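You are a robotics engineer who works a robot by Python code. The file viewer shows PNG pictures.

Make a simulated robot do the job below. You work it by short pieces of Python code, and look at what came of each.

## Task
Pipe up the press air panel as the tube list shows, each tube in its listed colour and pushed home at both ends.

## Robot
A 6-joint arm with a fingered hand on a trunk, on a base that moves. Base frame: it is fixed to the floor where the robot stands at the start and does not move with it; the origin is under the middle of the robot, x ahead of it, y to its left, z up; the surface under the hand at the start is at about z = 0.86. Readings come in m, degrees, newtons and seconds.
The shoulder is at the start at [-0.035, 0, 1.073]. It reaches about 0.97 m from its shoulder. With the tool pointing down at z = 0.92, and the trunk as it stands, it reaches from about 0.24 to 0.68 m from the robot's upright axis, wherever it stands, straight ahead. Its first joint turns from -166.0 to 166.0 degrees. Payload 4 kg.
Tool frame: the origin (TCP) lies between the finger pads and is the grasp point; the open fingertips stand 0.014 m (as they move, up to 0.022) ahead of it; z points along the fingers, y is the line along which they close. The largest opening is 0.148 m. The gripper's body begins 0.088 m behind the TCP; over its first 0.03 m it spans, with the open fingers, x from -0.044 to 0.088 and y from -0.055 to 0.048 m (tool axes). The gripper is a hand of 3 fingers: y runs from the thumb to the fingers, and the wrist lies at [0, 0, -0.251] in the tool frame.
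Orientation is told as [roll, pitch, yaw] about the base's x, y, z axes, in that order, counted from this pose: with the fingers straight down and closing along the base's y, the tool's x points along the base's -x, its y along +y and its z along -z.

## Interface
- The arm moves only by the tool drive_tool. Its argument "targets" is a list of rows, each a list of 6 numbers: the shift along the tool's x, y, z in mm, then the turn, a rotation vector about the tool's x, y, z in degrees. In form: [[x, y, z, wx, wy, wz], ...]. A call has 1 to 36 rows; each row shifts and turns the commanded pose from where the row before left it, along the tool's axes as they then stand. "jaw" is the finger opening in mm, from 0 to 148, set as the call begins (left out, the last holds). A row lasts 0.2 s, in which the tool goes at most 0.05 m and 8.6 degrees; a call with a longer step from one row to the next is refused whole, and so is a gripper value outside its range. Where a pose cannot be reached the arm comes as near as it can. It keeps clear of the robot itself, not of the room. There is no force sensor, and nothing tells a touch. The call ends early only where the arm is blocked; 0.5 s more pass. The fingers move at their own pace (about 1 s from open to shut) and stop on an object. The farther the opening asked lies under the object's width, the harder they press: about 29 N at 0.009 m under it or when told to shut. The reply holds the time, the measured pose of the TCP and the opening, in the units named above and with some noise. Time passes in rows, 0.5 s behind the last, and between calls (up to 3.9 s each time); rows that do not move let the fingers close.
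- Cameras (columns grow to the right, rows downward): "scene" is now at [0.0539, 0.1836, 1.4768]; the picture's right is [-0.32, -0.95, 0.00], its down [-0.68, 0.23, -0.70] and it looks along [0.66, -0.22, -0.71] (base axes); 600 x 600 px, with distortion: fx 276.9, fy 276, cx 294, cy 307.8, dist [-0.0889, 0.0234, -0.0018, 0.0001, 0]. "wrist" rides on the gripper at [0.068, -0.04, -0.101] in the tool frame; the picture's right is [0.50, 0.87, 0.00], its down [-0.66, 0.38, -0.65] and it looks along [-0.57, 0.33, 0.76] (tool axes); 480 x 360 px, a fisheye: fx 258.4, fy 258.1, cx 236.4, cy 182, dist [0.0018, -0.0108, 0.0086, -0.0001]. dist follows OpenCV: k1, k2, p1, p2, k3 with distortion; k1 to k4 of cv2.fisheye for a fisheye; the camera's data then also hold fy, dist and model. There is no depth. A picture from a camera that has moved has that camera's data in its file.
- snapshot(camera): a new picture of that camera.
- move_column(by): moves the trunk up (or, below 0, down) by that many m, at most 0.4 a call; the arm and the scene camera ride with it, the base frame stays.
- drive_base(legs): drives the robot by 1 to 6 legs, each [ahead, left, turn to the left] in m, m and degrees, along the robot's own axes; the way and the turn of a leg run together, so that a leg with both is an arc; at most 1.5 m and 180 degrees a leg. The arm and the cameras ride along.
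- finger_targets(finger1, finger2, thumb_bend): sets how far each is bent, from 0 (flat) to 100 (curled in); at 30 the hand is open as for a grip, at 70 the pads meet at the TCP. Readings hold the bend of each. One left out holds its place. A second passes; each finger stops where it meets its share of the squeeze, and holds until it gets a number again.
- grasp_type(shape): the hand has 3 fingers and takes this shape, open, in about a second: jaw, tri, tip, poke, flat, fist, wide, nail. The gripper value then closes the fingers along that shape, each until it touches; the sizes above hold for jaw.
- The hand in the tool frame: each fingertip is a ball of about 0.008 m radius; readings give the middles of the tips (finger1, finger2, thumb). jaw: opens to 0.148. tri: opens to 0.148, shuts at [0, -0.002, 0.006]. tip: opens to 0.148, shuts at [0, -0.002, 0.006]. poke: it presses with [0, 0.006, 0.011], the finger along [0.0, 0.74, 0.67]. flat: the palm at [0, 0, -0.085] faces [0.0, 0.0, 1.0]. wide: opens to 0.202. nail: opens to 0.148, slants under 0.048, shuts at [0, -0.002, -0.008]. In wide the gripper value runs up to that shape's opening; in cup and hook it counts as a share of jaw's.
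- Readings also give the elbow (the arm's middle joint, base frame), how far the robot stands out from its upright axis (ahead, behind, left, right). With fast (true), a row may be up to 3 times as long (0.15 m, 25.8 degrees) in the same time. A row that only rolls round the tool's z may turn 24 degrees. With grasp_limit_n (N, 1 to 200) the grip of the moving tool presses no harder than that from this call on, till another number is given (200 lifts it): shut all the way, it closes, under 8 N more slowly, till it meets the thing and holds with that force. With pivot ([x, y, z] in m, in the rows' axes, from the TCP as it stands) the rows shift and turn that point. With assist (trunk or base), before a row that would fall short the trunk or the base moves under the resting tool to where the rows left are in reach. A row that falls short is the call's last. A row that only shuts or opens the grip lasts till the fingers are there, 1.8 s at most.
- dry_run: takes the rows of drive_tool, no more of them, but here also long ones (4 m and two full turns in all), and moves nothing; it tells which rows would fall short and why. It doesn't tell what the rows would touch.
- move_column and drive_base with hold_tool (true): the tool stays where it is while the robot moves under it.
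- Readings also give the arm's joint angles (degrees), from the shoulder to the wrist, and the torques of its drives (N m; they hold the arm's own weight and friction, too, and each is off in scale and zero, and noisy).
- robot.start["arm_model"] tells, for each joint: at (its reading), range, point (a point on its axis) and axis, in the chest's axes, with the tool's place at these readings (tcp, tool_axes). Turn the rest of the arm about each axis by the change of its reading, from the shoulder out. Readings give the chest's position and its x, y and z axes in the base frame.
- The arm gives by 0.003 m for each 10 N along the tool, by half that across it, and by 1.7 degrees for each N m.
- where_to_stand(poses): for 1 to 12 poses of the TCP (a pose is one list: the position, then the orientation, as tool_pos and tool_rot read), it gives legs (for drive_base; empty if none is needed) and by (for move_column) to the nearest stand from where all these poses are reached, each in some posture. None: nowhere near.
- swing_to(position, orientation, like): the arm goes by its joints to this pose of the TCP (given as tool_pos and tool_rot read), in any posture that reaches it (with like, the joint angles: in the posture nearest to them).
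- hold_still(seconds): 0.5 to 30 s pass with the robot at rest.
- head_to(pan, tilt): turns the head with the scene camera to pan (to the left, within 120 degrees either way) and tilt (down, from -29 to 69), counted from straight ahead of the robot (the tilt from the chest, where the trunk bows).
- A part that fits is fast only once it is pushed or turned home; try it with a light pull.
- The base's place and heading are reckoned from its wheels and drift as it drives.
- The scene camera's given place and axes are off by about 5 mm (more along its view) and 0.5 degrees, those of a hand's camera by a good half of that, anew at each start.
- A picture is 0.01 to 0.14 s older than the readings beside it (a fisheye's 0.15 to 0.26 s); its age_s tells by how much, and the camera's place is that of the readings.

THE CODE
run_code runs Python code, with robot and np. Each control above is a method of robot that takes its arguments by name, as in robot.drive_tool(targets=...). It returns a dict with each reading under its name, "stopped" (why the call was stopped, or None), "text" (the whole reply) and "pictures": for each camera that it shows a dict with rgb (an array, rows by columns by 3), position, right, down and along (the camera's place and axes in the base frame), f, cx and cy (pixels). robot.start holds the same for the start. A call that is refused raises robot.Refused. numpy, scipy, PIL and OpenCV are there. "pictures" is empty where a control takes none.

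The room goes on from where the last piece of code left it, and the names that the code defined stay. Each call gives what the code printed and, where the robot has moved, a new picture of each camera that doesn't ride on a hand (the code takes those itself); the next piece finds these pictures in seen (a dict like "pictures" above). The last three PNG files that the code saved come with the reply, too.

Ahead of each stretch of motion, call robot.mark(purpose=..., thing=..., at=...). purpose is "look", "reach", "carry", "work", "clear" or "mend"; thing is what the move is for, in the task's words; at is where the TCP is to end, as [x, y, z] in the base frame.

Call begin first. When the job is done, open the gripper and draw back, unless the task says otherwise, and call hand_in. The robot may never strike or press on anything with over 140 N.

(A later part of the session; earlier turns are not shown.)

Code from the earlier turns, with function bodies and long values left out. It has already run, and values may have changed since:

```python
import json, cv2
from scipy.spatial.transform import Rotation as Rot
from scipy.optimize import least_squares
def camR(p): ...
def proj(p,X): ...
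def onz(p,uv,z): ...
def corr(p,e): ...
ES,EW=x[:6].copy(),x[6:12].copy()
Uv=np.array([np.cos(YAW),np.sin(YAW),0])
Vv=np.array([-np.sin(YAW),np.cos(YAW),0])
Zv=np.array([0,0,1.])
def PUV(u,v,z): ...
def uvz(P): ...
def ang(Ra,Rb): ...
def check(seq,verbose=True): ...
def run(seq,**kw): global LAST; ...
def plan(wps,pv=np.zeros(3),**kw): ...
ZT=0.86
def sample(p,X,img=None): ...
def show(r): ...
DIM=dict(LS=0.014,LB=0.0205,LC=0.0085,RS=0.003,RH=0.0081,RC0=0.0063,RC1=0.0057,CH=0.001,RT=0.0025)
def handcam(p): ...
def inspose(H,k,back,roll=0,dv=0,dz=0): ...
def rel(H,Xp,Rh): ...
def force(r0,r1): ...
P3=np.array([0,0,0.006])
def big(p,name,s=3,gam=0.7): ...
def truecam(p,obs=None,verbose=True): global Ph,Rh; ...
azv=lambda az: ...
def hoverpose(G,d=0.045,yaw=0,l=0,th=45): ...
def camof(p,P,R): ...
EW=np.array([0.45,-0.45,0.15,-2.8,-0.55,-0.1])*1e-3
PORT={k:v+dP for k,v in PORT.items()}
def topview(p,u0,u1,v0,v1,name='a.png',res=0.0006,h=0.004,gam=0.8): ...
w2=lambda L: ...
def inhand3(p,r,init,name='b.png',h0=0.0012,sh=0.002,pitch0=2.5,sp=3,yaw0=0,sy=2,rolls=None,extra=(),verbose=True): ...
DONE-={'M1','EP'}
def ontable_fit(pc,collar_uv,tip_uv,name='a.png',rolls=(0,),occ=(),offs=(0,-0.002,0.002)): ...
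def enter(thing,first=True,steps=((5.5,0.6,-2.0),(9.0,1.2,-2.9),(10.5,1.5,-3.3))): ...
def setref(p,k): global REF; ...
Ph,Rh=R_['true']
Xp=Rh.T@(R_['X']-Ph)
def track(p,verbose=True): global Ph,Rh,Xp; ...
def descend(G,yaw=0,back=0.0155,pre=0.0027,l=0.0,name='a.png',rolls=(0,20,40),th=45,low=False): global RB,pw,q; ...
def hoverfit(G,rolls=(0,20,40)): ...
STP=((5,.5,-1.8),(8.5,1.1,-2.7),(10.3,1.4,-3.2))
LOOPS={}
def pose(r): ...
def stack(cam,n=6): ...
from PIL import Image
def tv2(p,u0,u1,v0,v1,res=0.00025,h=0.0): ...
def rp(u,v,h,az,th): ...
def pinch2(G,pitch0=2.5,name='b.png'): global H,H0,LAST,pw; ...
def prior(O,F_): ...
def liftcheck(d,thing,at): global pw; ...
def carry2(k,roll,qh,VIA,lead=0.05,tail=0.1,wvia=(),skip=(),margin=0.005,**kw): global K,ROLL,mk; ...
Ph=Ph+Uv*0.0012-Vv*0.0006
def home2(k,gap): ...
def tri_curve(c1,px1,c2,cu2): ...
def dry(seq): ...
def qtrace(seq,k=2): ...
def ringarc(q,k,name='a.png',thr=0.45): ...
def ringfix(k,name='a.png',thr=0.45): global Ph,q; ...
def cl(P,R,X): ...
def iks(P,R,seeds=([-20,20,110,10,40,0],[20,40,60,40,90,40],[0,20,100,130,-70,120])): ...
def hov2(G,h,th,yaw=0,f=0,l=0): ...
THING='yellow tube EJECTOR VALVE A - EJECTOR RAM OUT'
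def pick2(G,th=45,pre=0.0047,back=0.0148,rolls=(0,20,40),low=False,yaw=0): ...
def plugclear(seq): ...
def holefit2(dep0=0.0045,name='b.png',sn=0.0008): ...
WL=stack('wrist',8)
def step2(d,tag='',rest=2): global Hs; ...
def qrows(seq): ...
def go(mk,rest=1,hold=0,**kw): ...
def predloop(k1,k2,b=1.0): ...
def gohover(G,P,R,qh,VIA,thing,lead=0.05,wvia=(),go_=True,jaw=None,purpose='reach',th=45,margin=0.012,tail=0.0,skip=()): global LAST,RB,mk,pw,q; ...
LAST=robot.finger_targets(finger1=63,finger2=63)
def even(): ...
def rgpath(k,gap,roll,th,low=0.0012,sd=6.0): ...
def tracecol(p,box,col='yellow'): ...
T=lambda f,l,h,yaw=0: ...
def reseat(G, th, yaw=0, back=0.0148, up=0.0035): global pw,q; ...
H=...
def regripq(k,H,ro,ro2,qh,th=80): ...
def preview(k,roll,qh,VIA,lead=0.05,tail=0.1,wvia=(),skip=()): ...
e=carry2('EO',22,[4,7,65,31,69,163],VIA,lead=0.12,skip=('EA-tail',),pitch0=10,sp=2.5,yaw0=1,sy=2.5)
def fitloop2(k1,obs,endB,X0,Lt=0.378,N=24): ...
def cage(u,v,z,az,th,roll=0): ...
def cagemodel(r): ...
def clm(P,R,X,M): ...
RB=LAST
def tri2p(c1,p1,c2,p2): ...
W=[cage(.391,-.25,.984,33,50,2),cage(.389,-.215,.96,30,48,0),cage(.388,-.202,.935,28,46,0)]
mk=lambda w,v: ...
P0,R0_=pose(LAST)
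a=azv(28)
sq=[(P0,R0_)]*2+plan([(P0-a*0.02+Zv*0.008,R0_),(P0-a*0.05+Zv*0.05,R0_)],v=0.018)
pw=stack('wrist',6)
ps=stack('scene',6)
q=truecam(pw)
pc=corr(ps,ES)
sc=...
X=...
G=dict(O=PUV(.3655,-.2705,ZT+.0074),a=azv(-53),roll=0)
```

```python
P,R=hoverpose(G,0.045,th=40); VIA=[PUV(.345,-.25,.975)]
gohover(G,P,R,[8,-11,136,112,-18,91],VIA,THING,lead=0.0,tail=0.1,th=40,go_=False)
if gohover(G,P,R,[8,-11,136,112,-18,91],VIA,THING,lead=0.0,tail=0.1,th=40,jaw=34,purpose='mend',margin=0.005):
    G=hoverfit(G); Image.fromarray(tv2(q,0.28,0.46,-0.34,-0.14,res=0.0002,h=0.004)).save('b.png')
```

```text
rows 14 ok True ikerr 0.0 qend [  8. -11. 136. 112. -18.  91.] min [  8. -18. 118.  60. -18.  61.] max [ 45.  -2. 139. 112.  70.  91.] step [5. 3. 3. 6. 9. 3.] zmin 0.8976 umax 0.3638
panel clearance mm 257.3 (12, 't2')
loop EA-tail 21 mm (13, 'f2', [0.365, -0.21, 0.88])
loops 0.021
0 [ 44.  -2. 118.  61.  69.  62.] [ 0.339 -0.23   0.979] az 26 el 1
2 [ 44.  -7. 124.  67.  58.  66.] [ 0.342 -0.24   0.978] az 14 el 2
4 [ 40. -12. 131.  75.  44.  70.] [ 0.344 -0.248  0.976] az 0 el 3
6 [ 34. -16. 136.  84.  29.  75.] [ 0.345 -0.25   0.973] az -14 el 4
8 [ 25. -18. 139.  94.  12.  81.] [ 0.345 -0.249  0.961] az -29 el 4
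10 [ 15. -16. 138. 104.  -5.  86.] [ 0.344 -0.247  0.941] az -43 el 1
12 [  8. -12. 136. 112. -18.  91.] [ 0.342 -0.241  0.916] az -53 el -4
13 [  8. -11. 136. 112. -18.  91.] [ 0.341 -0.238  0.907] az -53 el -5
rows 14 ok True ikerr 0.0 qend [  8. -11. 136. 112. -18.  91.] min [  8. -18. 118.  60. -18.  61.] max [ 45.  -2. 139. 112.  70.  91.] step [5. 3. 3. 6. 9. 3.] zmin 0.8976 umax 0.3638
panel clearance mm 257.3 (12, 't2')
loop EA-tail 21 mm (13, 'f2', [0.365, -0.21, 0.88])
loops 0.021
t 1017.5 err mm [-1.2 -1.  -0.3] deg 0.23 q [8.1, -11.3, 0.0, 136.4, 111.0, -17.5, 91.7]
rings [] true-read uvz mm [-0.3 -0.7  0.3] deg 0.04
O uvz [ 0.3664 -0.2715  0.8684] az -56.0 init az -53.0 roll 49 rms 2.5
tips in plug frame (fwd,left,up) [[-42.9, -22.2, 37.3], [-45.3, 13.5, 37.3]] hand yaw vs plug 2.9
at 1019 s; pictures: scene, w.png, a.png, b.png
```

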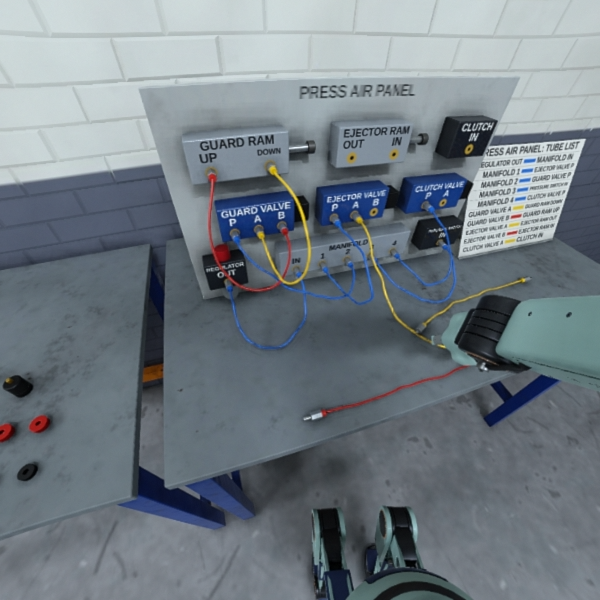

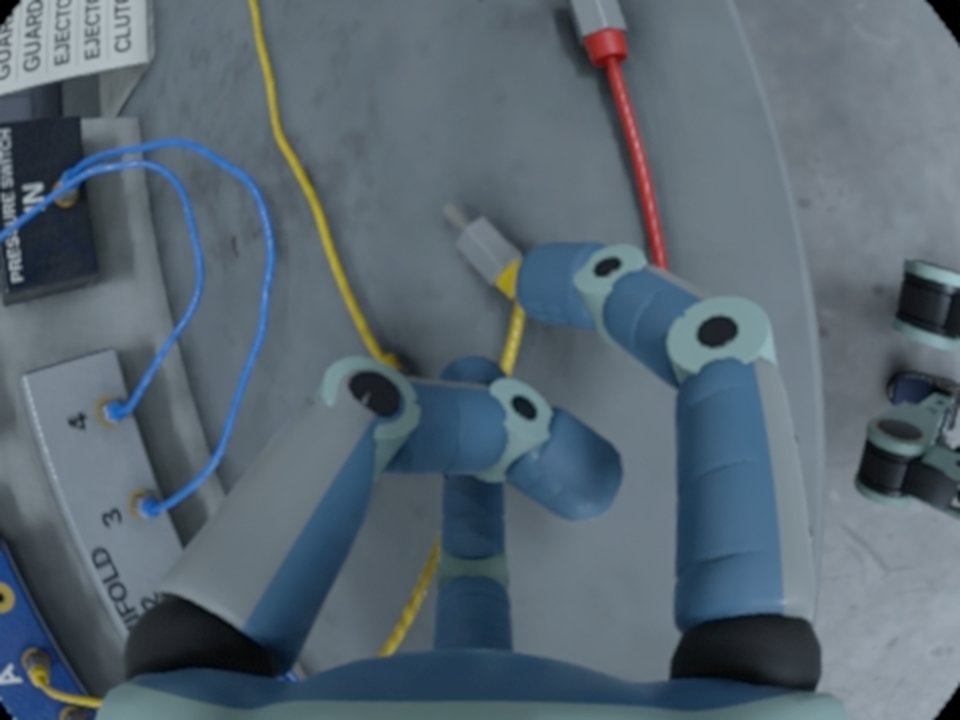

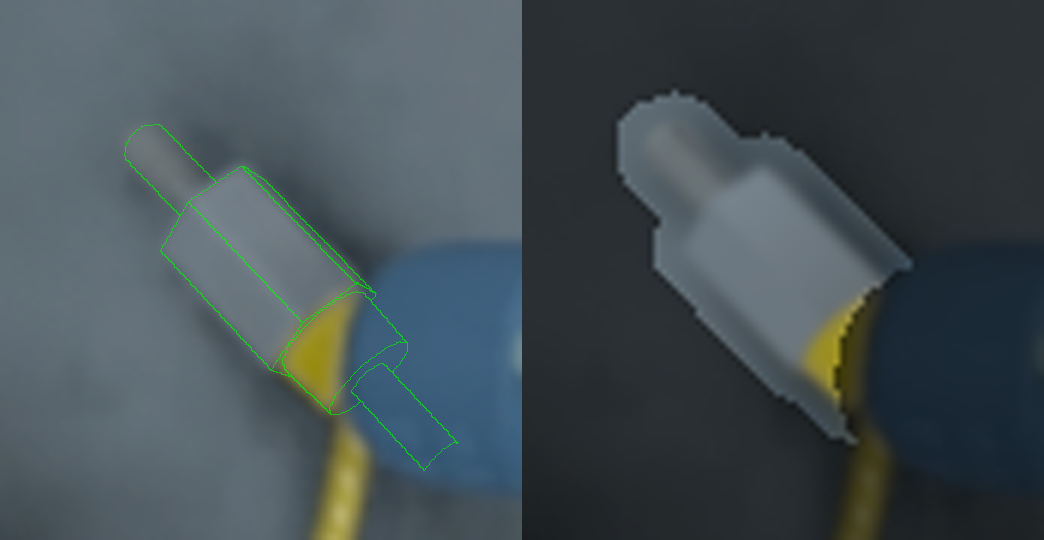

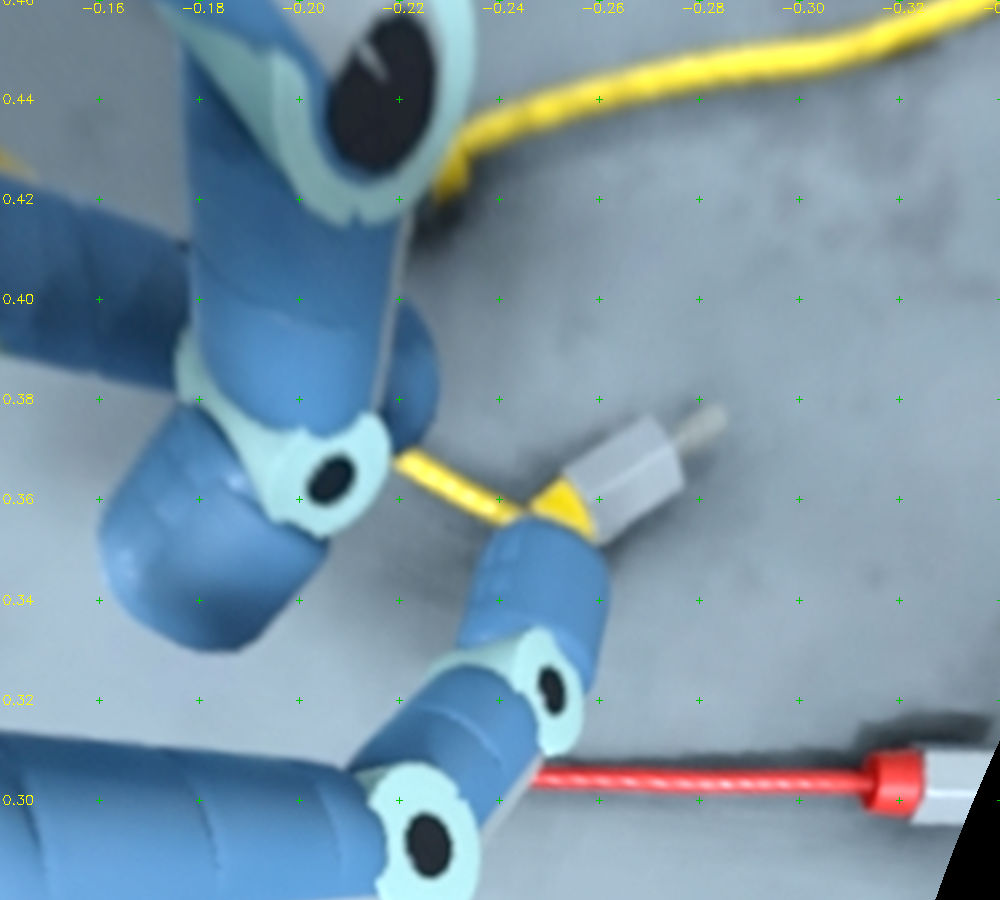

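```python
def pick2(G,th=45,pre=0.0042,back=0.014,rolls=(0,20,40),low=False,yaw=0):
    G,t,f=descend(G,yaw=yaw,pre=pre,rolls=rolls,back=back,th=th,low=low); c=t[:2].mean(0)
    good=lambda: abs(c[1])<1.8 and -15.8<c[0]<-12.0 and -16.5<f[2]<-7.0 and abs(t[0,2]-t[1,2])<1.8 and abs(t[0,0]-t[1,0])<2.2
    if good(): pinch2(G,pitch0=2.5+(45-th)*0.85)
    else: print('NOT CLOSED'); show(LAST)
    return G
G=pick2(G,th=39)
```

```text
t 1020.9 err mm [0.8 2.5 4.7] deg 0.32 q [9.0, -2.2, 0.0, 132.5, 99.5, -17.2, 105.5]
bench force [ -5.    5.3 -10.9]
rings [] true-read uvz mm [-0.5 -2.2 -0.7] deg 0.14
O uvz [ 0.3675 -0.2719  0.8691] az -58.3 init az -55.9 roll 43 rms 4.3
tips in plug frame (fwd,left,up) [[-12.6, -17.6, -0.0], [-14.5, 17.3, -0.8]] hand yaw vs plug 2.2
1021.8 fingers [67.0, 67.0, 100.0] [[0.0141, 0.0044, 0.0059], [-0.0139, 0.0043, 0.0057], [0.0002, 0.0295, -0.039]] 0.0377
1022.7 fingers [67.0, 68.0, 100.0] [[0.0145, 0.0029, 0.006], [-0.0121, 0.0023, 0.0052], [-0.0011, 0.0279, -0.0381]] 0.0375
pitch before 6.7 F [-6.2  6.2  9.5]
pinch in plug frame mm [-13.  -0.  -0.] yaw,pitch [-2.4  8.2] roll 42 tip(G) [30.4 -2.3  8. ] rms 5.68
at 1023 s; pictures: scene, a.png, b.png
```

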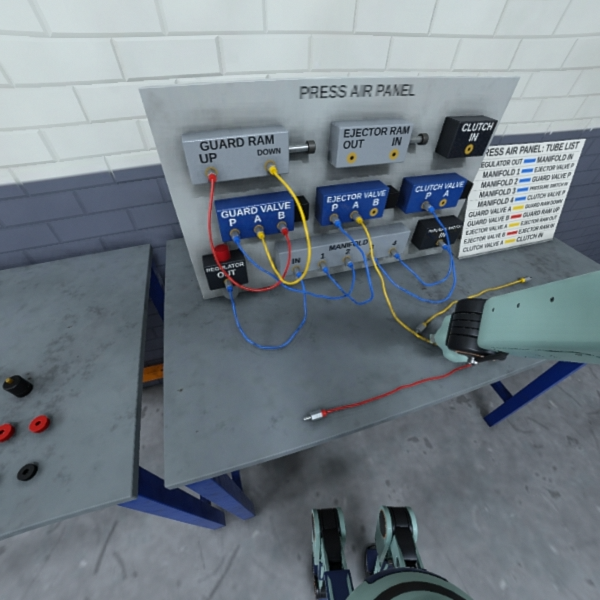

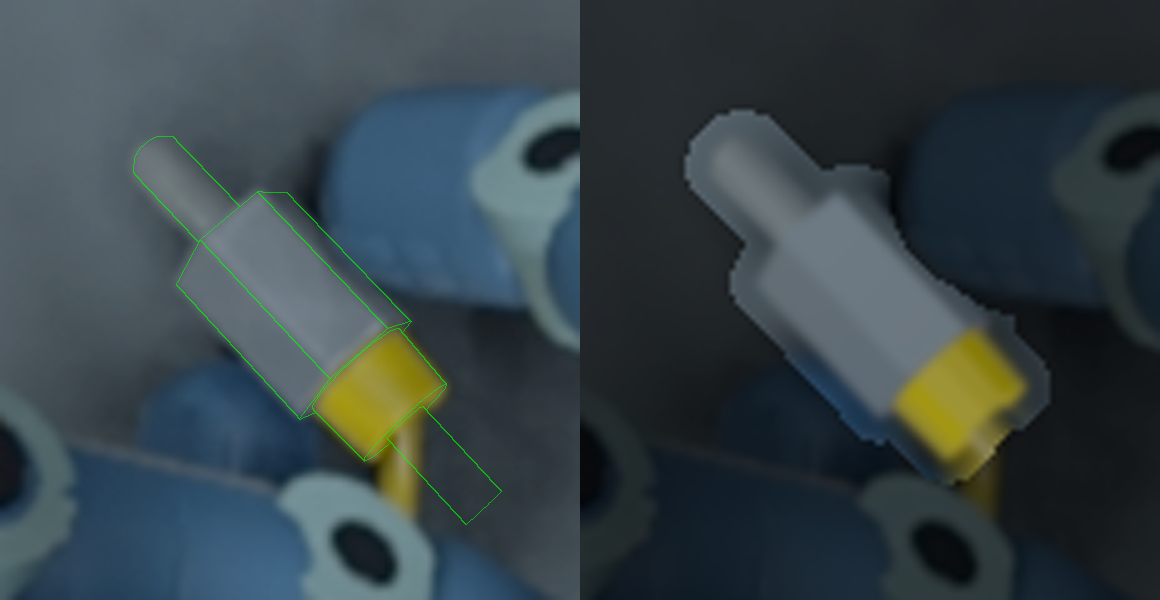

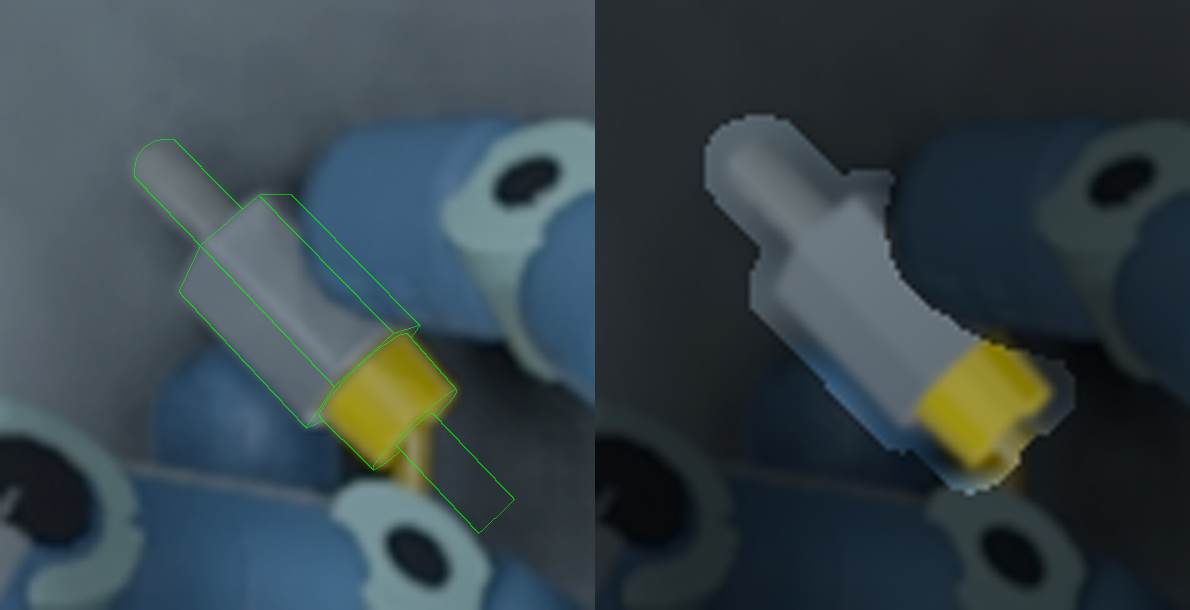

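```python
liftcheck(PUV(.004,.002,.017),THING,inspose(H,'EO',.014,22)[0]); show(LAST); print(even())
pw=stack('wrist',8); H=H0=inhand3(pw,LAST,H,name='a.png',rolls=(H['roll']-10,H['roll'],H['roll']+10),pitch0=8,sy=3,yaw0=-1)
print(uvz(onz(pc,[(423,245)],1.10)),proj(pc,predloop('EA','EO',0)[::8]).round().tolist())
VIA=[PUV(.375,-.245,1.03),PUV(.42,-.175,1.165),PUV(.505,-.105,1.203)]
sq=preview('EO',22,[4,7,65,31,69,163],VIA,lead=0.12,skip=('EA-tail',))
```

```text
tips [[0.0145, 0.0029, 0.006], [-0.0121, 0.0023, 0.0052]] dist 26.6
1023.8 fingers [67.0, 68.0, 100.0] [[0.0145, 0.0029, 0.006], [-0.0121, 0.0023, 0.0052], [-0.0011, 0.0279, -0.0381]] 0.0377
True
pinch in plug frame mm [-13.   -0.    0.1] yaw,pitch [-2.4  7.9] roll 41 tip(G) [30.4 -2.3  7.7] rms 5.05
[[ 0.4351 -0.14    1.1   ]] [[360.0, 222.0], [369.0, 241.0], [378.0, 260.0], [389.0, 262.0], [396.0, 243.0], [389.0, 213.0], [376.0, 189.0], [362.0, 170.0]]
rows 18 ok True ikerr 0.0 qend [  5.   7.  67.  36.  68. 158.] min [  5. -28.  67.  36. -18.  96.] max [ 23.   7. 134. 109.  68. 158.] step [ 4.  7. 11.  8.  8.  7.] zmin 0.8814 umax 0.5865
panel clearance mm 34.6 (17, 'f21')
True 0.035 0.087 True {'EA-tail': 23}
0 [  8.  -5. 131. 109. -18.  96.] [ 0.365 -0.257  0.891] az -56 el -5
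2 [  8. -12. 132. 109. -18.  96.] [ 0.367 -0.254  0.947] az -55 el 0
4 [ 14. -21. 134.  98.  -4. 105.] [ 0.373 -0.248  1.011] az -50 el 8
6 [ 20. -26. 133.  85.  10. 116.] [ 0.383 -0.233  1.074] az -44 el 13
8 [ 23. -28. 127.  74.  22. 125.] [ 0.4   -0.204  1.13 ] az -35 el 16
10 [ 23. -25. 116.  62.  37. 136.] [ 0.428 -0.166  1.172] az -23 el 13
12 [ 18. -17. 100.  51.  50. 145.] [ 0.471 -0.127  1.196] az -11 el 6
14 [ 10.  -4.  79.  39.  64. 155.] [ 0.52  -0.097  1.202] az 0 el -3
16 [  6.   5.  68.  36.  68. 158.] [ 0.569 -0.081  1.183] az 5 el -6
17 [  5.   7.  67.  36.  68. 158.] [ 0.576 -0.08   1.179] az 5 el -6
at 1024 s; pictures: scene, a.png
```

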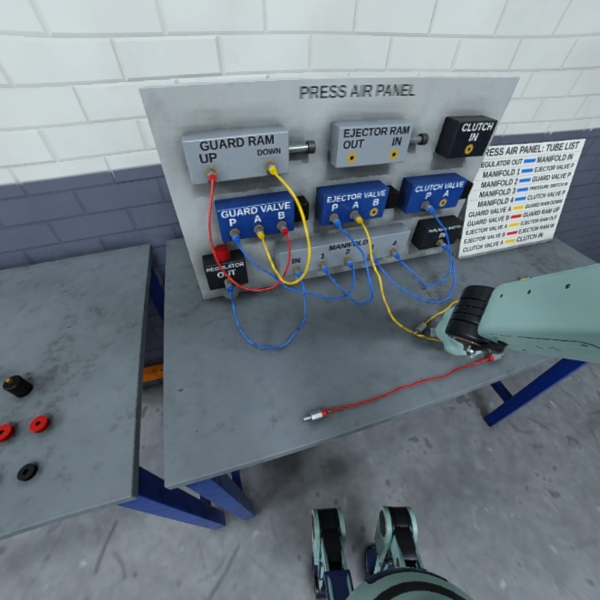

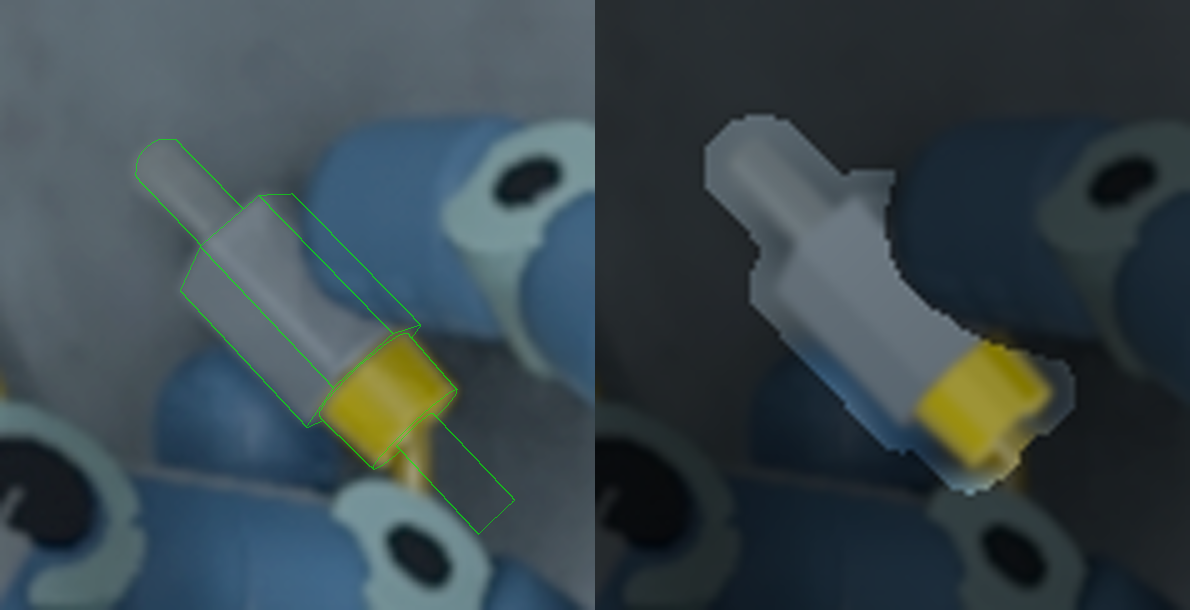

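```python
VIA=[PUV(.375,-.235,1.04),PUV(.405,-.14,1.19),PUV(.46,-.03,1.245),PUV(.525,-.045,1.215)]
e=carry2('EO',22,[5,7,67,36,68,158],VIA,lead=0.10,tail=0.05,skip=('EA-tail',),pitch0=9,sp=2.5,yaw0=-2,sy=2.5); print(e)
```

```text
rows 21 ok True ikerr 0.0 qend [  5.   7.  67.  36.  68. 158.] min [  4. -35.  67.  36. -18.  96.] max [ 17.   7. 135. 109.  68. 158.] step [ 3.  8. 10.  7.  7.  7.] zmin 0.8817 umax 0.5865
panel clearance mm 34.6 (20, 'f21')
Traceback (most recent call last):
  File "code630", line 2, in <module>
    e=carry2('EO',22,[5,7,67,36,68,158],VIA,lead=0.10,tail=0.05,skip=('EA-tail',),pitch0=9,sp=2.5,yaw0=-2,sy=2.5); print(e)
  File "code504", line 8, in carry2
    go(mk,rest=2); ft=np.array(LAST['fingertips'])
    ~~^^^^^^^^^^^
  File "code573", line 14, in go
    else: raise RuntimeError('no path')
          ^^^^^^^^^^^^^^^^^^^^^^^^^^^^^
RuntimeError: no path
at 1024 s; pictures: none, as the robot has not moved
```

```python
def lerp(A,B,f): return A[0]+(B[0]-A[0])*f,A[1]@Rot.from_rotvec(f*Rot.from_matrix(A[1].T@B[1]).as_rotvec()).as_matrix()
def unsing(seq,lim=2.6):
    Q=qrows(seq); i=int(np.abs(Q[:,4]).argmin())
    if abs(Q[i,4])>=lim: return seq
    if i==len(seq)-1: return None
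    S=[pose(LAST)]+list(seq); okstep=lambda A,B: np.linalg.norm(A[0]-B[0])<0.0495 and ang(A[1],B[1])<8.5
    for f in (0.1,-0.1,0.2,-0.2,0.3,-0.3,0.4,-0.4,0.5,-0.5):
        N=lerp(S[i+1],S[i+2] if f>0 else S[i],abs(f))
        if okstep(S[i],N) and okstep(N,S[i+2]):
            s2=list(seq); s2[i]=N
            if np.abs(qrows(s2)[:,4]).min()>=lim: return s2
def go(mk,rest=1,hold=0,**kw):
    for w,v in ((7.5,0.04),(7.2,0.038),(6.9,0.036),(6.6,0.035),(6.3,0.033),(5.9,0.031),(5.5,0.03),(5.0,0.026),(4.5,0.024)):
        seq=unsing([pose(LAST)]*hold+mk(w,v))
        if seq and dry(seq): break
    else: raise RuntimeError('no path')
    if not check(seq,False): print('my model has doubts'); check(seq)
    r=run(seq+[seq[-1]]*rest,**kw)
    if np.linalg.norm(pose(r)[0]-seq[-1][0])>0.008: print(r['text'][380:800]); raise RuntimeError('fell short')
    return r
e=carry2('EO',22,[5,7,67,36,68,158],VIA,lead=0.10,tail=0.05,skip=('EA-tail',),pitch0=9,sp=2.5,yaw0=-2,sy=2.5); print(e)
```

```text
rows 21 ok True ikerr 0.0 qend [  5.   7.  67.  36.  68. 158.] min [  4. -35.  67.  36. -18.  96.] max [ 17.   7. 135. 109.  68. 158.] step [ 3.  8. 10.  7.  7.  7.] zmin 0.8817 umax 0.5865
panel clearance mm 34.6 (20, 'f21')
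t 1028.6 err mm [-0.5 -1.4 -0.3] deg 0.19 q [5.4, 6.4, 0.0, 66.7, 35.8, 68.1, 157.7]
1028.6 fingers [67.0, 68.0, 100.0] [[0.0145, 0.0029, 0.006], [-0.0121, 0.0023, 0.0052], [-0.0011, 0.0279, -0.0381]] 0.0374
pinch in plug frame mm [-13.2   0.2  -0.2] yaw,pitch [0.1 9.3] roll 50 tip(G) [30.5 -1.3  8.7] rms 6.74
  EO [ 4.2 -1.6] q 0.037 r 9.64 True
rings ['EO'] cam shift uvz mm [ 1.8 -1.1 -0.5] res px [-0.01 -0.03]
tip-port uvz mm [-14.5  -2.1   0.8] yaw,pitch [1.5 2.2]
patches ['EO', 'EOl', 't2', 't3', 't4', 't5', 't6']
[-14.4971  -2.0895   0.8345]
at 1029 s; pictures: scene, b.png, w.png
```

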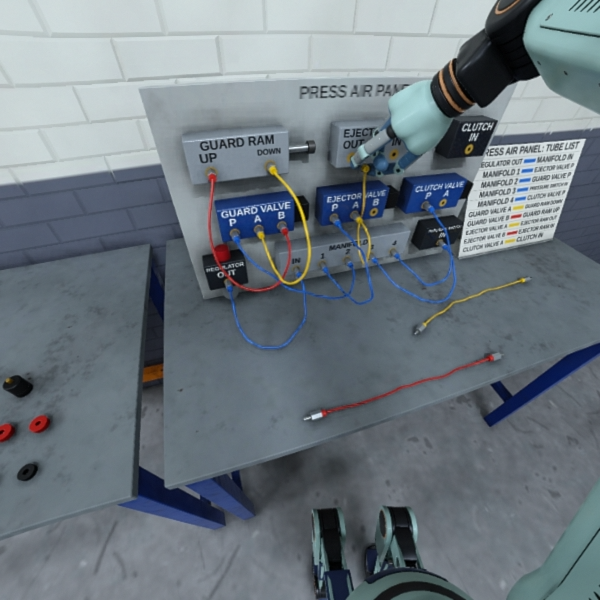

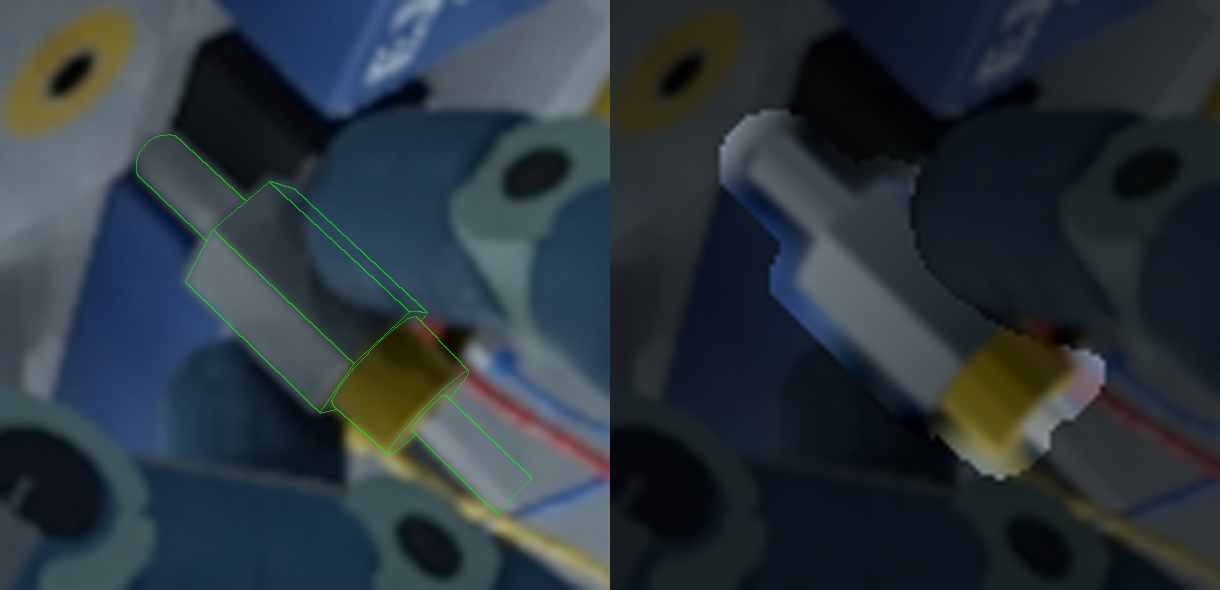

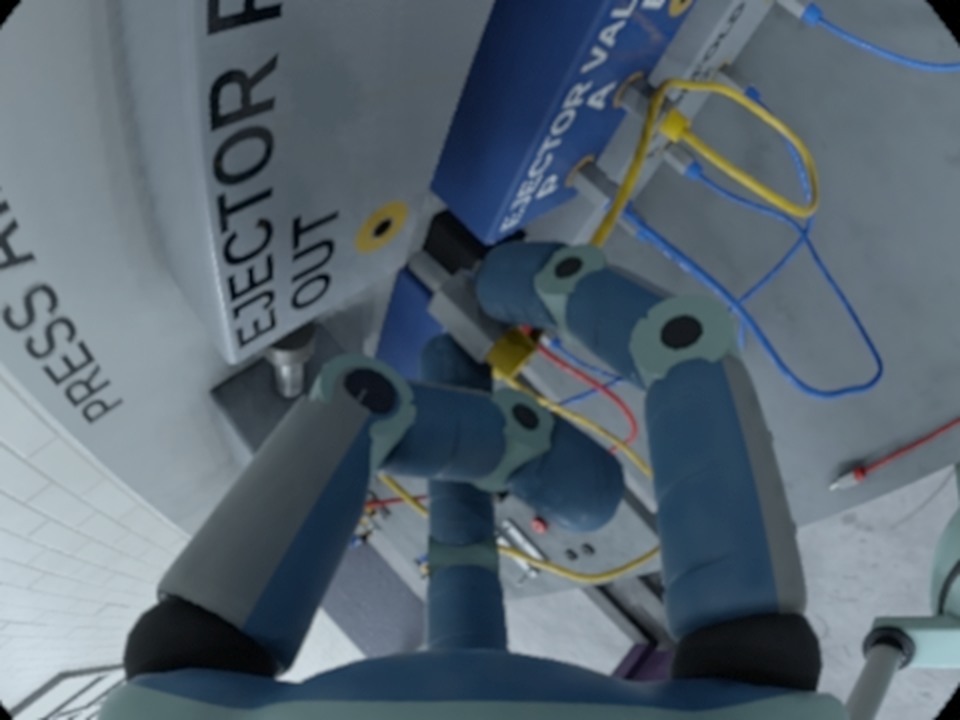

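```python
def ringedges(qc,k,thr=18):
    I=qc['rgb'].astype(float); Y=((I[...,0]+I[...,1])/2-I[...,2])[...,None]; pts=[]; rs=np.arange(0.006,0.0165,0.0001); dcam=qc['position']-PORT[k]; dl=dcam-Uv*(dcam@Uv); dl/=np.linalg.norm(dl)
    for t in np.radians(np.arange(0,360,8)):
        d=np.cos(t)*Vv+np.sin(t)*Zv
        if k in DONE and d@dl<-0.15: continue
        X=PORT[k]+rs[:,None]*d; y,ins=sample(qc,X,Y); y=y[:,0]
        if not ins.all(): continue
        i=y[:50].argmax(); hi=y[i]; lo=y[-12:].mean()
        if hi-lo<thr or hi<0: continue
        j=i+np.argmax(y[i:]<(hi+lo)/2)
        if j>=len(rs)-14 or j==i: continue
        f=(y[j-1]-(hi+lo)/2)/(y[j-1]-y[j]); pts.append(proj(qc,X[j-1]+(X[j]-X[j-1])*f)[0])
    return np.array(pts)
def multiring(p,ks,q0,name='a.png',sp=0.0015,sr=0.004):
    pc=corr(p,EW); qc=q0
    for it in range(2):
        E={k:ringedges(qc,k) for k in ks}; E={k:e for k,e in E.items() if len(e)>=8}; tt=np.linspace(0,2*np.pi,240)
        def res(x):
            qq=corr(pc,x[:6]); r=[]
            for k,e in E.items():
                C=proj(qq,PORT[k]+0.0095*(np.cos(tt)[:,None]*Vv+np.sin(tt)[:,None]*Zv)); c=C.mean(0); i=np.linalg.norm(e[:,None]-C[None,:-1],axis=2).argmin(1); tg=C[i+1]-C[i-1 if False else i]; n=np.c_[tg[:,1],-tg[:,0]]; n/=np.linalg.norm(n,axis=1)[:,None]; n*=np.sign(((C[i]-c)*n).sum(1))[:,None]
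                r.append((((e-C[i])*n).sum(1)-x[6 if k not in DONE else 7]*1e3)/0.25/np.sqrt(max(1,len(e)/10)))
            return np.r_[np.concatenate(r),x[:3]/sp,x[3:6]/sr,x[6:]/0.0004]
        s=least_squares(res,np.zeros(8),x_scale=1e-3,loss='soft_l1'); qc=corr(pc,s.x[:6])
    print({k:len(e) for k,e in E.items()},'cam shift uvz',(uvz(qc['position']-pc['position'])*1000).round(1),'edge bias px',(s.x[6:]*1e3).round(2),'rms',np.sqrt(np.mean(s.fun[:-8]**2)).round(2))
    ims=[]
    for k,e in E.items():
        c=proj(qc,PORT[k])[0].round().astype(int); Pd=np.pad(p['rgb'],((30,30),(30,30),(0,0))); J=cv2.resize(Pd[c[1]+5:c[1]+55,c[0]+5:c[0]+55],None,fx=7,fy=7,interpolation=cv2.INTER_CUBIC); J=(255*(J/max(J.max(),1))**0.7).astype(np.uint8)
        f=lambda uv:((uv-c+25+0.5)*7).astype(np.int32); cv2.polylines(J,[f(proj(qc,PORT[k]+0.0095*(np.cos(tt)[:,None]*Vv+np.sin(tt)[:,None]*Zv)))],True,(0,255,0),1)
        for u_ in f(e): cv2.circle(J,tuple(int(z) for z in u_),2,(255,0,0),-1)
        ims.append(J)
    Image.fromarray(np.concatenate(ims,1)).save(name); return qc
q1=camof(WL,Ph,Rh); qc=multiring(WL,['EO','EA','EP','EB','M2'],q1)
hq=handcam(WL); Rh2=camR(qc).T@camR(hq); Ph2=qc['position']-Rh2@hq['position']; Xp2=Rh2.T@(PORT['EO']-Ph2); print('port moves by',(uvz(Rh@(Xp2-Xp))*1000).round(1)); rel(H,Xp2,Rh2)
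ps=stack('scene',6); Image.fromarray(ps['rgb'][150:320,310:440]).resize((780,1020),Image.BICUBIC).save('b.png')
```

```text
{'EO': 45, 'EA': 25, 'EP': 24, 'EB': 14, 'M2': 8} cam shift uvz [ 1.4 -2.3 -0.4] edge bias px [0.04 0.67] rms 1.48
port moves by [ 0.6  0.8 -0.4]
tip-port uvz mm [-15.1  -2.9   1.3] yaw,pitch [1.6 2.3]
at 1029 s; pictures: a.png, b.png
```

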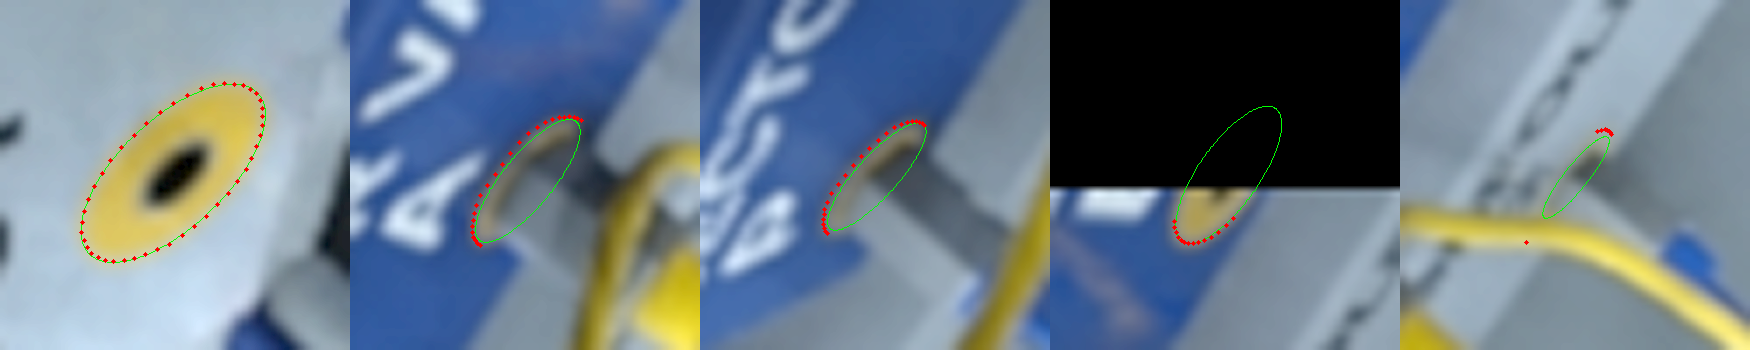

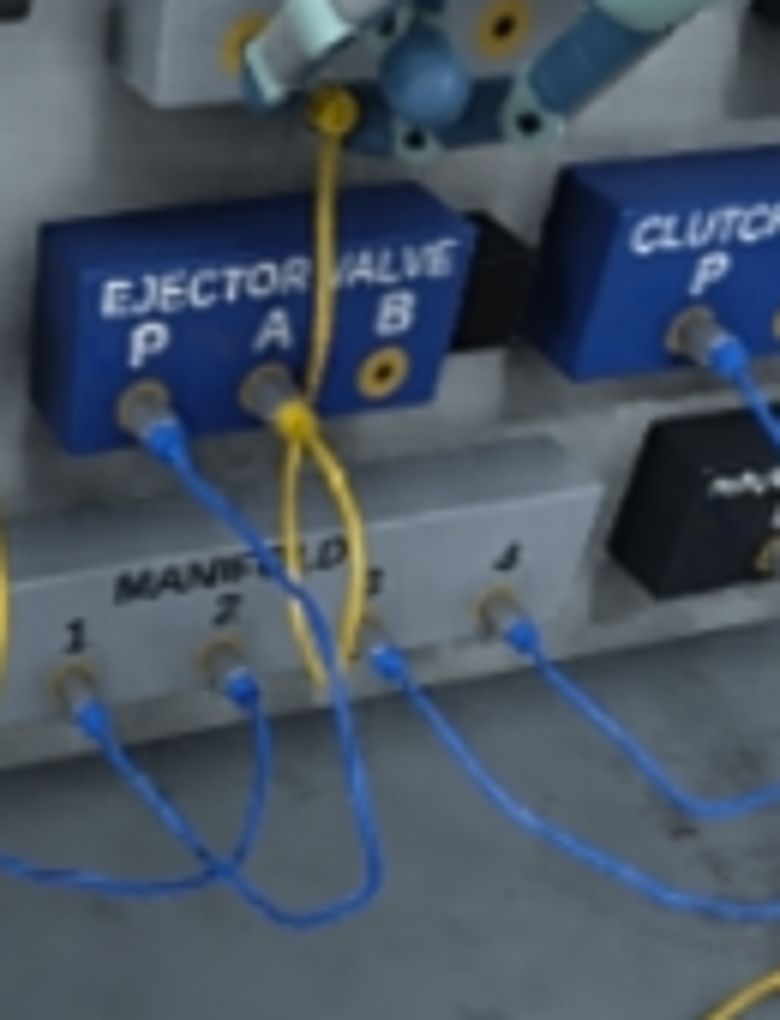

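```python
import inspect
Ph,Rh,Xp=Ph2,Rh2,Xp2; setref(WL,'EO')
print(rel(H,Xp,Rh))
dep=enter(THING,steps=STP); print(dep)
```

```text
patches ['EO', 'EOl', 't2', 't3', 't4', 't5', 't6']
tip-port uvz mm [-15.1  -2.9   1.3] yaw,pitch [1.6 2.3]
[-15.0627  -2.8954   1.2529]
t 1030.0 err mm [-2.2 -0.8  1.4] deg 0.66 q [3.3, 10.0, 0.0, 60.3, 31.9, 70.3, 163.5]
mouth hand [-0.2  0.4  0.6] collar shift fwd,side [-1.3 -0.4] cc 0.919 depth -1.5 F [4.  0.6 0.4]
HALT at mouth
None
at 1030 s; pictures: scene, a.png
```

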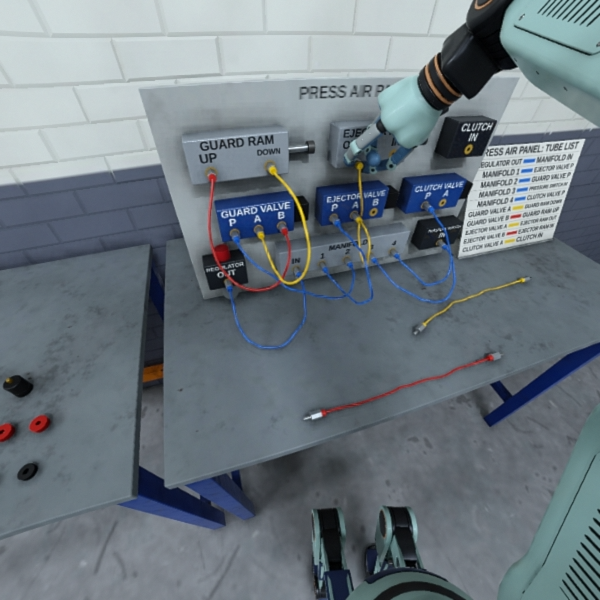

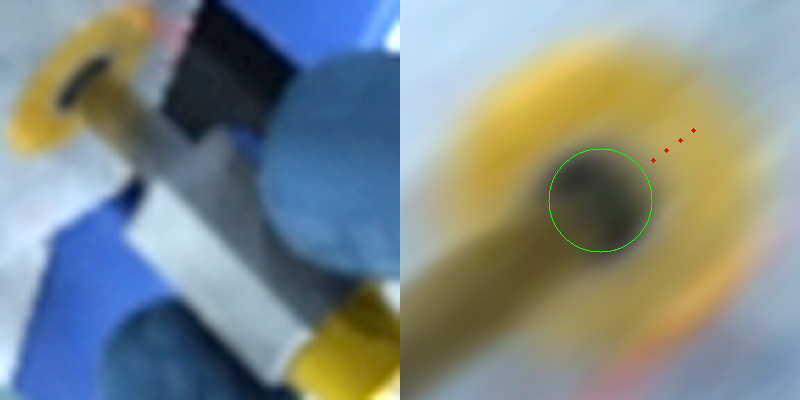

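```python
pw=stack('wrist',10); big(pw,'w.png',2)
```

```text
at 1030 s; pictures: w.png
```

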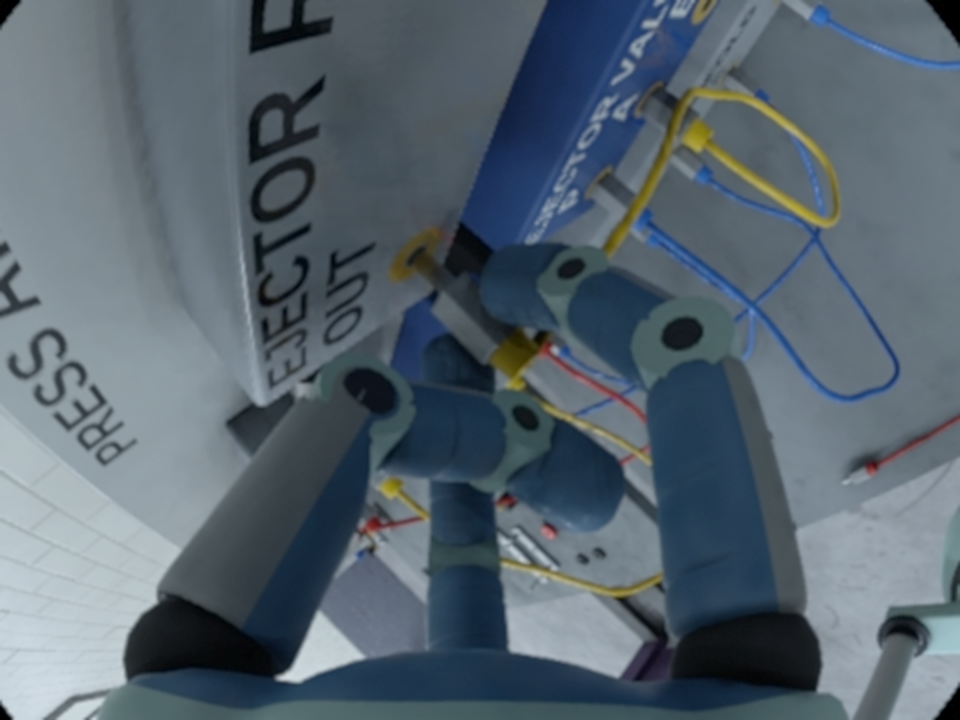

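```python
WL=stack('wrist',20); track(WL,False)
show(LAST); print(force(RB,LAST))
Hn=inhand3(WL,LAST,H,rolls=(H['roll']-12,H['roll'],H['roll']+12))
print('refit', rel(Hn,Xp,Rh))
print('H0', rel(H0,Xp,Rh))
hq=handcam(WL); c=proj(hq,Xp)[0].round().astype(int); 
I=WL['rgb'][c[1]-25:c[1]+45,c[0]-25:c[0]+45].astype(float); I=(255*np.clip(I/np.percentile(I,99.5),0,1)**0.8).astype(np.uint8); J=cv2.resize(I,None,fx=12,fy=12,interpolation=cv2.INTER_CUBIC)
J2=J.copy(); tt=np.linspace(0,2*np.pi,80)
f=lambda uv:((uv-c+25+0.5)*12).astype(np.int32)
for r_,col in ((0.0095,(0,255,0)),(0.0031,(0,255,0))):
    X=Xp+ (r_*(np.cos(tt)[:,None]*Vv+np.sin(tt)[:,None]*Zv))@Rh
    cv2.polylines(J2,[f(proj(hq,X))],True,col,1)
for HH,col in ((Hn,(255,0,0)),):
    a=HH['a']; n1=np.cross(a,[0,0,1.]); n1/=np.linalg.norm(n1); n2=np.cross(a,n1)
    for s_ in (0,0.006,0.012):
        X=HH['tip']-a*s_+0.003*(np.cos(tt)[:,None]*n1+np.sin(tt)[:,None]*n2); cv2.polylines(J2,[f(proj(hq,X))],True,col,1)
Image.fromarray(np.concatenate([J,J2],1)).save('a.png'); print(DIM)
q1=camof(WL,Ph,Rh); print('cam rel port',uvz(q1['position']-REF['X'])*1000)
```

```text
1030.0 fingers [67.0, 68.0, 100.0] [[0.0136, 0.0042, 0.0061], [-0.0119, 0.0031, 0.0047], [-0.0011, 0.0279, -0.0381]] 0.0373
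[4.  0.6 0.4]
pinch in plug frame mm [-13.6   0.2   0. ] yaw,pitch [-1.6 10.1] roll 53 tip(G) [30.  -1.8  8.3] rms 5.49
tip-port uvz mm [-0.7  0.1  0.2] yaw,pitch [-1.5  0.2]
refit [-0.7188  0.0785  0.1765]
tip-port uvz mm [-0.2  0.4  0.6] yaw,pitch [0.4 0.1]
H0 [-0.1548  0.3814  0.6037]
{'LS': 0.0141, 'LB': 0.0196, 'LC': 0.0076, 'RS': 0.0029, 'RH': 0.00785, 'RC0': 0.0062, 'RC1': 0.0058, 'CH': 0.001, 'RT': 0.0025}
cam rel port [ -54.6441 -103.8624   77.7486]
at 1030 s; pictures: b.png, a.png
```

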